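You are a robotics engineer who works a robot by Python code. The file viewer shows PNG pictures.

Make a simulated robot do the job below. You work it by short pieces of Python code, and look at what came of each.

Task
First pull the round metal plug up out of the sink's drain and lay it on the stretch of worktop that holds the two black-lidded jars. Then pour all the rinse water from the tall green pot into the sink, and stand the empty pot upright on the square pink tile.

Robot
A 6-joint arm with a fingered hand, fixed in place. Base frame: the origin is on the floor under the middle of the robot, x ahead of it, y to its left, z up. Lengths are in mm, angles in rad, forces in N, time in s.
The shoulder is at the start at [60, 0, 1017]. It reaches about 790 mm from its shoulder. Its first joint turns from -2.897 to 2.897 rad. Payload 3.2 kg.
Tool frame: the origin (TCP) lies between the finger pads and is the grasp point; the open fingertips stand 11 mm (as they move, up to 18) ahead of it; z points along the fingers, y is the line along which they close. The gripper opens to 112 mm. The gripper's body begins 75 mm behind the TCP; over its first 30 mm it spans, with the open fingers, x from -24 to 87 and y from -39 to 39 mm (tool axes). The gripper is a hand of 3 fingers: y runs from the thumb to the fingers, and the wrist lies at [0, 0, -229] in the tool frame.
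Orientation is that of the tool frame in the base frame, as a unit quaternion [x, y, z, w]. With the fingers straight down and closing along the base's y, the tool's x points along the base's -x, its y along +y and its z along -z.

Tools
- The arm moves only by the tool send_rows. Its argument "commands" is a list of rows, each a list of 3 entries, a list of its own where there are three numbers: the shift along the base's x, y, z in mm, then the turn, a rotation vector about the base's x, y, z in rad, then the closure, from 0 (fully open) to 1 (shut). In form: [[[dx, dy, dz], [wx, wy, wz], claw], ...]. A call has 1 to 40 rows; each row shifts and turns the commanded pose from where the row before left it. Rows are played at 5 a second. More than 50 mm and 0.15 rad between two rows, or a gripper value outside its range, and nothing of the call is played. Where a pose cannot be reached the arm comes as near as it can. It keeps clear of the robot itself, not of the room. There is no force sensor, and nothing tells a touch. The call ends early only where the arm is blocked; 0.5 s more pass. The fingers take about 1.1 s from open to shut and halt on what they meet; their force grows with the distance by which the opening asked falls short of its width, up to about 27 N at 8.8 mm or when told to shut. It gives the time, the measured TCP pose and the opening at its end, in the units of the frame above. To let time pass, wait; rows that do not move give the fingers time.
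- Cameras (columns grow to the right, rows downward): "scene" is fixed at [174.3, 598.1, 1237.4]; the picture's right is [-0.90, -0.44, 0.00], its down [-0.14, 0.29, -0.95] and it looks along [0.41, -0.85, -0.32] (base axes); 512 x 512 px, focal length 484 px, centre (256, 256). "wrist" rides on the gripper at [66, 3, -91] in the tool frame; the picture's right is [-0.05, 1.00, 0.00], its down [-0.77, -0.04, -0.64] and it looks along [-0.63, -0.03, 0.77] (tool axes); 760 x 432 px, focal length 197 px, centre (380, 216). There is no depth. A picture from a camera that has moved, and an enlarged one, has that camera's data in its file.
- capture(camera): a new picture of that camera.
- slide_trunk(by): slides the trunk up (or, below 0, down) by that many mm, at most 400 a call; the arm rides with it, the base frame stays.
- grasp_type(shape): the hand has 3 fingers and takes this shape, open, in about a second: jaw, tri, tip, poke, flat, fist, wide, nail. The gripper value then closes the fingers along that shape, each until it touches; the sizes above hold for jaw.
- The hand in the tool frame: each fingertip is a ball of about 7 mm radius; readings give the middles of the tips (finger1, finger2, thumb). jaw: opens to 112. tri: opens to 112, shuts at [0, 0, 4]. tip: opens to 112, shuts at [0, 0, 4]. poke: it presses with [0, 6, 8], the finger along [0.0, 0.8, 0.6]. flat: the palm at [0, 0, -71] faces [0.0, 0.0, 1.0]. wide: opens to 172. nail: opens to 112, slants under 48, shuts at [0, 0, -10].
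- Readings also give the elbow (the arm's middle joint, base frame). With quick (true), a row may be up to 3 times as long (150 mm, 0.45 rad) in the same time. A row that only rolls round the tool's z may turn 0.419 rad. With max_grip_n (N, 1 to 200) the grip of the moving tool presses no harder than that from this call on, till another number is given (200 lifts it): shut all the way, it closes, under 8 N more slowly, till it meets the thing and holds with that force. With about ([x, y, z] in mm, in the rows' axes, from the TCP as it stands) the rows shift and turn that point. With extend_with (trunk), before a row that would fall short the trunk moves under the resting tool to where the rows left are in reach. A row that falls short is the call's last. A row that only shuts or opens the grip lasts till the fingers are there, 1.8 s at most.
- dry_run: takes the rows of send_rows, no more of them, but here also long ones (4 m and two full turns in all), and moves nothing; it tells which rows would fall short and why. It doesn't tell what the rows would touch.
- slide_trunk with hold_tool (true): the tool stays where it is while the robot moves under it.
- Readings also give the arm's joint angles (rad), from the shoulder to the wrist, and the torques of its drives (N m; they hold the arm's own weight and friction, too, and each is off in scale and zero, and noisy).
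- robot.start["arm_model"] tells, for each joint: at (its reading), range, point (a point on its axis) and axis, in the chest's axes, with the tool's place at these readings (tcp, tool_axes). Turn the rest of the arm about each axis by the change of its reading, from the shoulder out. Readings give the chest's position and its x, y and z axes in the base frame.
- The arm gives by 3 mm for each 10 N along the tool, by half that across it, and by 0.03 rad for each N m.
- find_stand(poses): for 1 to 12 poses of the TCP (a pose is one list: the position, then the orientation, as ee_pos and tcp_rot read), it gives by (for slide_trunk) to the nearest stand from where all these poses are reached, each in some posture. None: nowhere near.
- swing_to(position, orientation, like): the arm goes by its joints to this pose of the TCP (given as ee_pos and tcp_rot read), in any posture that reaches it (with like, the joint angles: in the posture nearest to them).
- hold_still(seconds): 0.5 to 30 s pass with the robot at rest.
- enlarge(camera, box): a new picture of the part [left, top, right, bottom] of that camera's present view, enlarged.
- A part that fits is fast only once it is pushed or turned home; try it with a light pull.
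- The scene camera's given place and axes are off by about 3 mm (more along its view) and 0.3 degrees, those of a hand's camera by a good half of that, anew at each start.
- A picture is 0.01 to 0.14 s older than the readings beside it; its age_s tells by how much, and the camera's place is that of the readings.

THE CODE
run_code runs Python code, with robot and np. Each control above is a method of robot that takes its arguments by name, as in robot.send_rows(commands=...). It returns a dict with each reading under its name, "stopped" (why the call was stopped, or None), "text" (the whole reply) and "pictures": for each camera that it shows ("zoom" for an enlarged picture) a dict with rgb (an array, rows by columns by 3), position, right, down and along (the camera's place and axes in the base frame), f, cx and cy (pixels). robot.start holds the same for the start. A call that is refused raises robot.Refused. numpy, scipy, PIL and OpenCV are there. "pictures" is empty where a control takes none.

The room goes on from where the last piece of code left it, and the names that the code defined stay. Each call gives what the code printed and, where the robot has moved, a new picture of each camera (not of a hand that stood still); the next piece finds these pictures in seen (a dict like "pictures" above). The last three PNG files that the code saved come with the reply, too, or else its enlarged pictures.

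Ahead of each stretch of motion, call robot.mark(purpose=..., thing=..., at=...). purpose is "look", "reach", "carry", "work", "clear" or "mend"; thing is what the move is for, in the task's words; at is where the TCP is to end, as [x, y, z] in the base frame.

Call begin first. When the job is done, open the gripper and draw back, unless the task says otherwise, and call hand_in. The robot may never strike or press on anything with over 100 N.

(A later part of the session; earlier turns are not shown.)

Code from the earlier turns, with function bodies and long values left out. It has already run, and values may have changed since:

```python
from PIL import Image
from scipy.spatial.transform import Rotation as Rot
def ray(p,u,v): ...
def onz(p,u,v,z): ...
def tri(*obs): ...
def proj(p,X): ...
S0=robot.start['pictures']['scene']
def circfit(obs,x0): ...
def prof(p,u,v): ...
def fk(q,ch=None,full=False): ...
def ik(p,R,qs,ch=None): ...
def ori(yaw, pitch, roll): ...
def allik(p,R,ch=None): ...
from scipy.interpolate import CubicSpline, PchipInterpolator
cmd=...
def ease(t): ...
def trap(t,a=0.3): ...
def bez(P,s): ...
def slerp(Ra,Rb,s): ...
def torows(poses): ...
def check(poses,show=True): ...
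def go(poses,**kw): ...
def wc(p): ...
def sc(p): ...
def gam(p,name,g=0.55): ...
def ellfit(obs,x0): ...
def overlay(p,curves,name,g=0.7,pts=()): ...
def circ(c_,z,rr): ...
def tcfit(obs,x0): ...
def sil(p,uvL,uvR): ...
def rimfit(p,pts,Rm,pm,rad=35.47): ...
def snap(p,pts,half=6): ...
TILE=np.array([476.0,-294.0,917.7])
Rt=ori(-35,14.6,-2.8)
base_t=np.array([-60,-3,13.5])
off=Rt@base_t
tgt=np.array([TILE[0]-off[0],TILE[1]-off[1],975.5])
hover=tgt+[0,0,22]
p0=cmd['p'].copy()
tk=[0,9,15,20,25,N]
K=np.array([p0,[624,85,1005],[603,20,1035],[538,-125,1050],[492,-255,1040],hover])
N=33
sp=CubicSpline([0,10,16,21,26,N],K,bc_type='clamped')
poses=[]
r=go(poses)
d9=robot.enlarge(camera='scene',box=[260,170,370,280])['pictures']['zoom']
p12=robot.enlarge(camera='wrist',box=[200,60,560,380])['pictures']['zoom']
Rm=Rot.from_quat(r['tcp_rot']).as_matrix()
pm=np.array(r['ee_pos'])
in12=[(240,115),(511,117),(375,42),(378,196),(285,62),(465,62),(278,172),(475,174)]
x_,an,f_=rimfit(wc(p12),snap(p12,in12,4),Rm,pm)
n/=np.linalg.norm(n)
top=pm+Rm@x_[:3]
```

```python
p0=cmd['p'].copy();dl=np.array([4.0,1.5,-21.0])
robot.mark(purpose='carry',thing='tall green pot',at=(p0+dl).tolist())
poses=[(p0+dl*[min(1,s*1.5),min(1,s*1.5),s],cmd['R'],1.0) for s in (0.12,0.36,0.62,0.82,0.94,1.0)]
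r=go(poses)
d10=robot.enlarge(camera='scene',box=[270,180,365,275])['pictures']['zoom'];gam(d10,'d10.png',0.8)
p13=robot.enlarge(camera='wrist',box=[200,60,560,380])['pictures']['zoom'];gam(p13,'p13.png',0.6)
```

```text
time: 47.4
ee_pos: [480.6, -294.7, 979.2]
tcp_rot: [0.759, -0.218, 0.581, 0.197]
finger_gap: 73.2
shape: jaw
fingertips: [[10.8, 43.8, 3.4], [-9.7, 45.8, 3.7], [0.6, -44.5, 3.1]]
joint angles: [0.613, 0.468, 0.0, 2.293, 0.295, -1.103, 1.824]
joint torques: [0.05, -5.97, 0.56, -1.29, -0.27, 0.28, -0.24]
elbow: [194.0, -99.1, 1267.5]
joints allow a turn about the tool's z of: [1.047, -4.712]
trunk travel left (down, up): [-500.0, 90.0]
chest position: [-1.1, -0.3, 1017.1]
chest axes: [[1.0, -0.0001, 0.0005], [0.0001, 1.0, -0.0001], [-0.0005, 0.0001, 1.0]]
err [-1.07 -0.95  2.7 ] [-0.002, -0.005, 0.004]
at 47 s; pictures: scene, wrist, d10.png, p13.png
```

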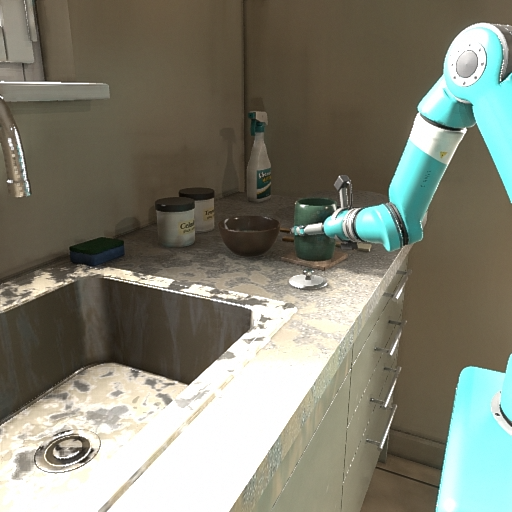

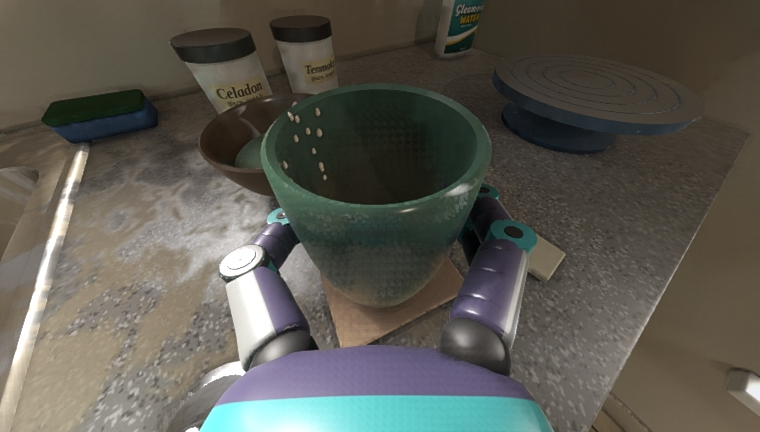

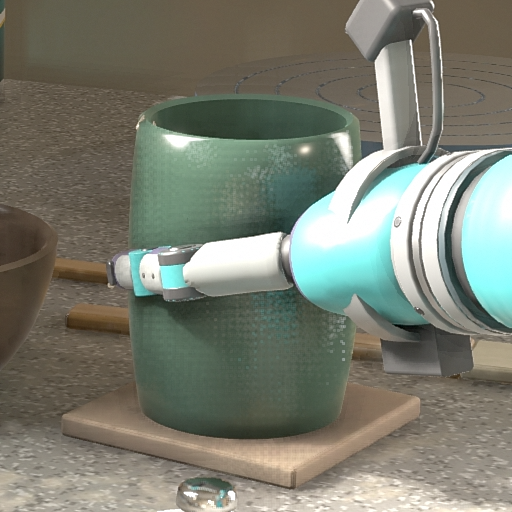

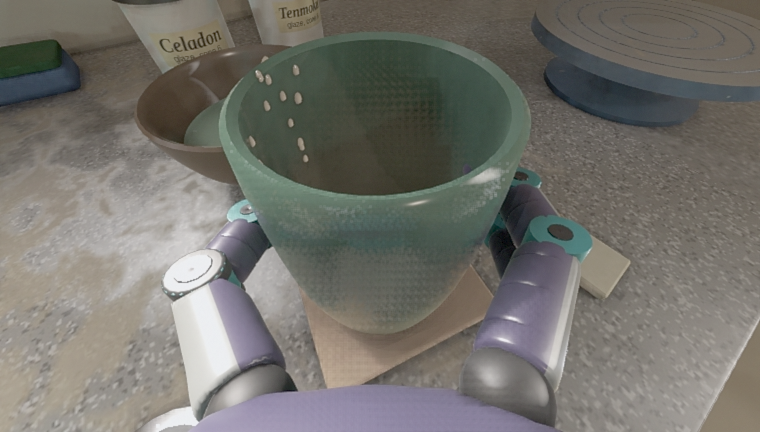

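```python
p0=cmd['p']+[0,0,2.5];R0=cmd['R'];hd=np.array([np.cos(np.radians(-35)),np.sin(np.radians(-35)),0])
end=p0-85*hd+[0,0,125]
poses=[(p0,R0,1.0),(p0,R0,0.0)]
N=10
P=[p0,p0-45*hd+[0,0,20],p0-70*hd+[0,0,60],end]
poses+=[(bez(P,float(trap(i/N,0.3))),R0,0.0) for i in range(1,N+1)]
check(poses)
robot.mark(purpose='clear',thing='tall green pot',at=end.tolist())
r=go(poses)
d11=robot.enlarge(camera='scene',box=[250,180,380,310])['pictures']['zoom'];gam(d11,'d11.png',0.8)
d12=robot.enlarge(camera='scene',box=[0,150,362,512])['pictures']['zoom'];gam(d12,'d12.png',0.9)
```

```text
[ 482. -294.  979.] d 2 w 0.000 g 1.00 [ 0.6   0.47  0.    2.29  0.3  -1.09  1.81] dq 0.01 e 0.0000
[ 482. -294.  979.] d 0 w 0.000 g 0.00 [ 0.6   0.47  0.    2.29  0.3  -1.09  1.81] dq 0.00 e 0.0000
[ 479. -292.  980.] d 4 w 0.000 g 0.00 [ 0.6   0.46  0.    2.3   0.3  -1.09  1.81] dq 0.01 e 0.0000
[ 472. -287.  985.] d 10 w 0.000 g 0.00 [ 0.6   0.42  0.    2.34  0.3  -1.1   1.81] dq 0.04 e 0.0000
[ 460. -279.  995.] d 17 w 0.000 g 0.00 [ 0.6   0.36  0.    2.39  0.3  -1.09  1.81] dq 0.06 e 0.0000
[ 448. -270. 1008.] d 20 w 0.000 g 0.00 [ 0.6   0.28  0.    2.44  0.29 -1.05  1.8 ] dq 0.08 e 0.0000
[ 438. -263. 1025.] d 21 w 0.000 g 0.00 [ 0.6   0.2   0.    2.48  0.27 -0.99  1.78] dq 0.09 e 0.0000
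[ 429. -257. 1044.] d 22 w 0.000 g 0.00 [ 0.6   0.1   0.    2.5   0.25 -0.9   1.75] dq 0.09 e 0.0000
[ 421. -251. 1066.] d 24 w 0.000 g 0.00 [ 0.6   0.01  0.    2.5   0.22 -0.79  1.72] dq 0.12 e 0.0000
[ 416. -248. 1086.] d 22 w 0.000 g 0.00 [ 0.6  -0.07  0.    2.48  0.19 -0.67  1.68] dq 0.11 e 0.0000
[ 413. -246. 1099.] d 14 w 0.000 g 0.00 [ 0.6  -0.12  0.    2.46  0.17 -0.6   1.66] dq 0.07 e 0.0000
[ 412. -245. 1104.] d 5 w 0.000 g 0.00 [ 0.6  -0.14  0.    2.46  0.17 -0.57  1.65] dq 0.03 e 0.0000
every row is in reach
fingertips at the last pose, as now bent (base frame): [[392.0, -285.0, 1115.0], [386.0, -285.0, 1096.0], [439.0, -210.0, 1102.0]]
time: 51.3
ee_pos: [412.8, -244.9, 1104.3]
tcp_rot: [0.76, -0.217, 0.579, 0.199]
finger_gap: 111.7
shape: jaw
fingertips: [[10.5, 62.8, 3.6], [-10.1, 62.5, 3.9], [0.9, -63.8, 4.6]]
joint angles: [0.604, -0.141, 0.0, 2.461, 0.162, -0.576, 1.655]
joint torques: [0.73, -3.91, 0.52, -5.11, -0.09, -0.57, 0.02]
elbow: [53.9, 1.5, 1315.3]
joints allow a turn about the tool's z of: [1.222, -4.538]
trunk travel left (down, up): [-500.0, 90.0]
chest position: [-0.7, -0.4, 1016.9]
chest axes: [[1.0, 0.0, 0.0], [0.0, 1.0, 0.0], [0.0, 0.0, 1.0]]
err [0.76 0.09 0.3 ] [-0.004, 0.0, 0.003]
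at 51 s; pictures: scene, wrist, d11.png, d12.png
```

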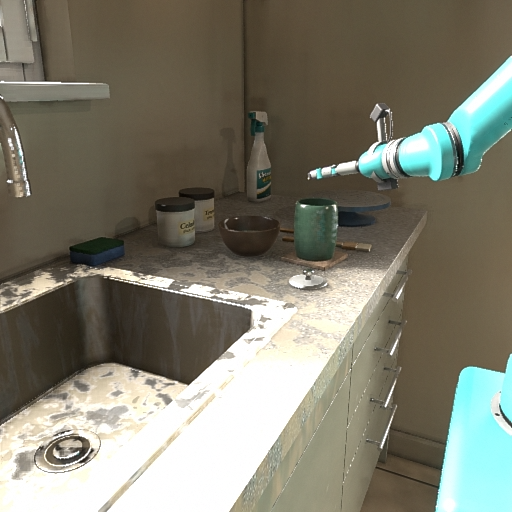

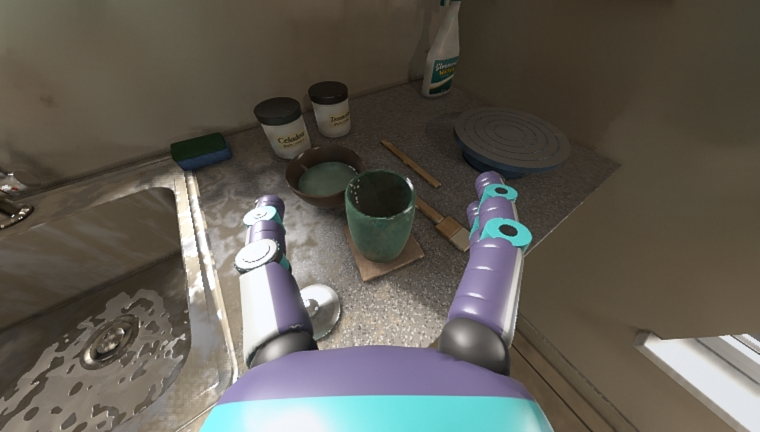

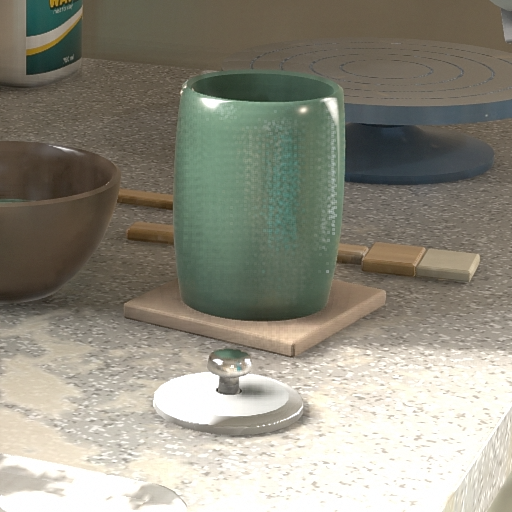

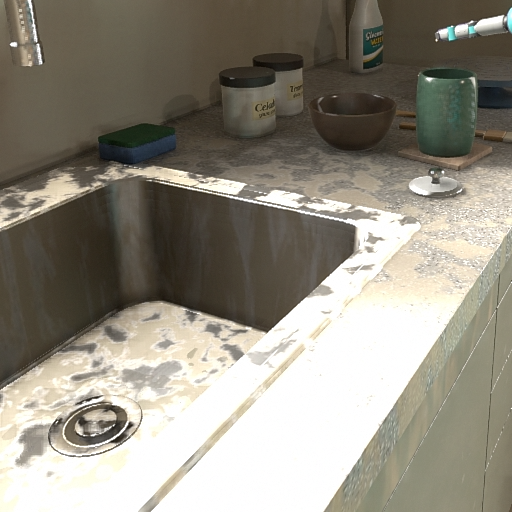

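```python
z1=robot.enlarge(camera='wrist',box=[300,140,460,290])['pictures']['zoom'];gam(z1,'z1.png',0.5)
z2=robot.enlarge(camera='wrist',box=[0,150,400,432])['pictures']['zoom'];gam(z2,'z2.png',0.7)
Image.fromarray(np.hstack([S0['rgb'][100:320,50:440],seen['scene']['rgb'][100:320,50:440]])).resize((1560,440),Image.BICUBIC).save('cmp.png')
```

```text
at 51 s; pictures: z1.png, z2.png, cmp.png
```

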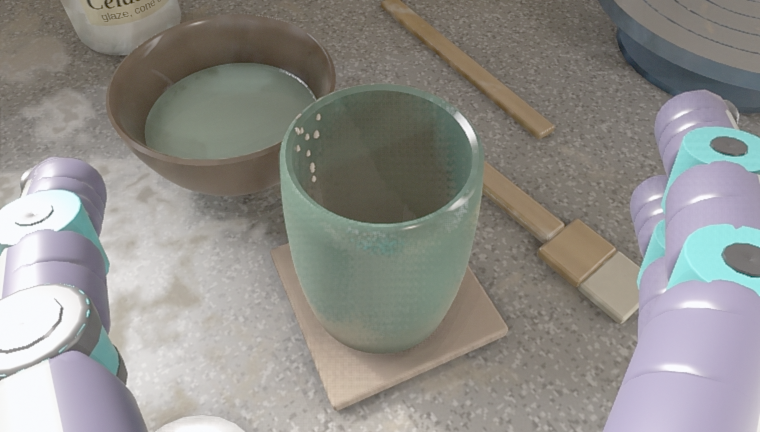

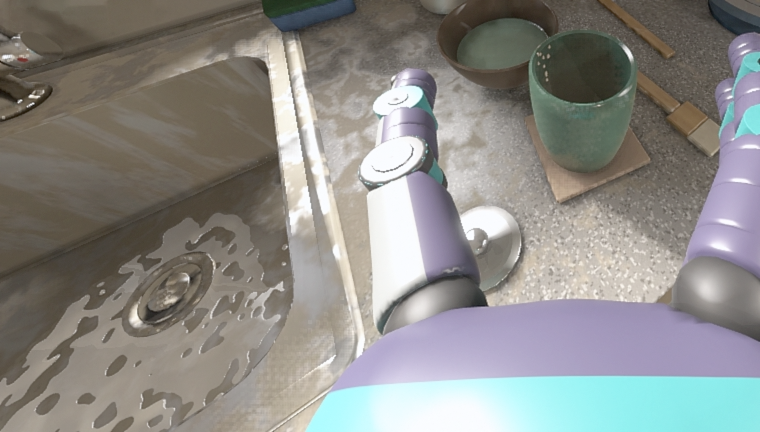

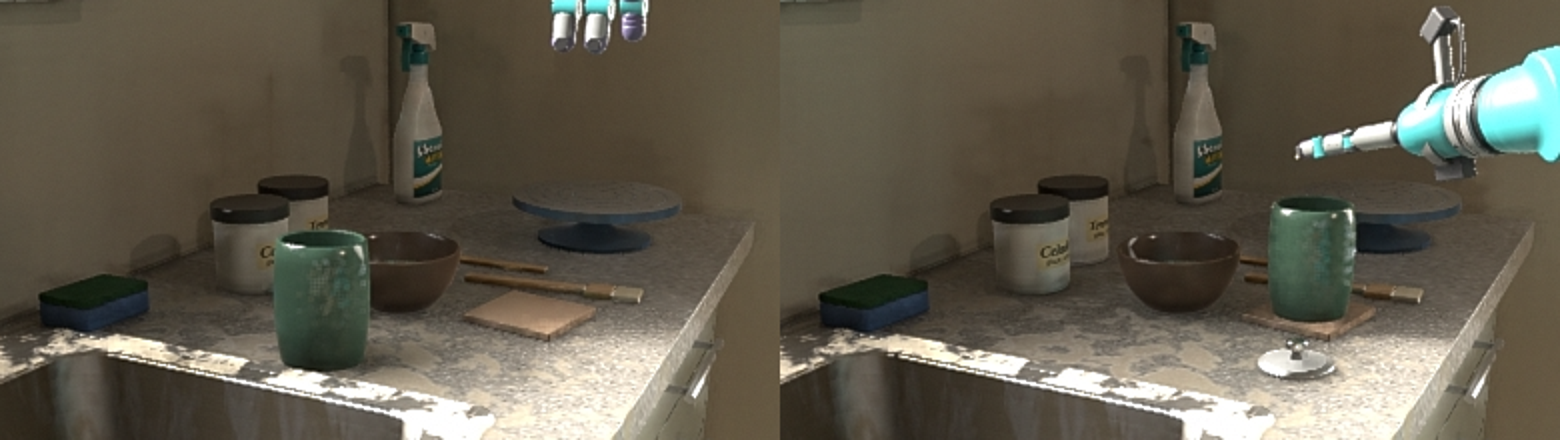

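Request:
hand_in()

```text
Handed in.
```

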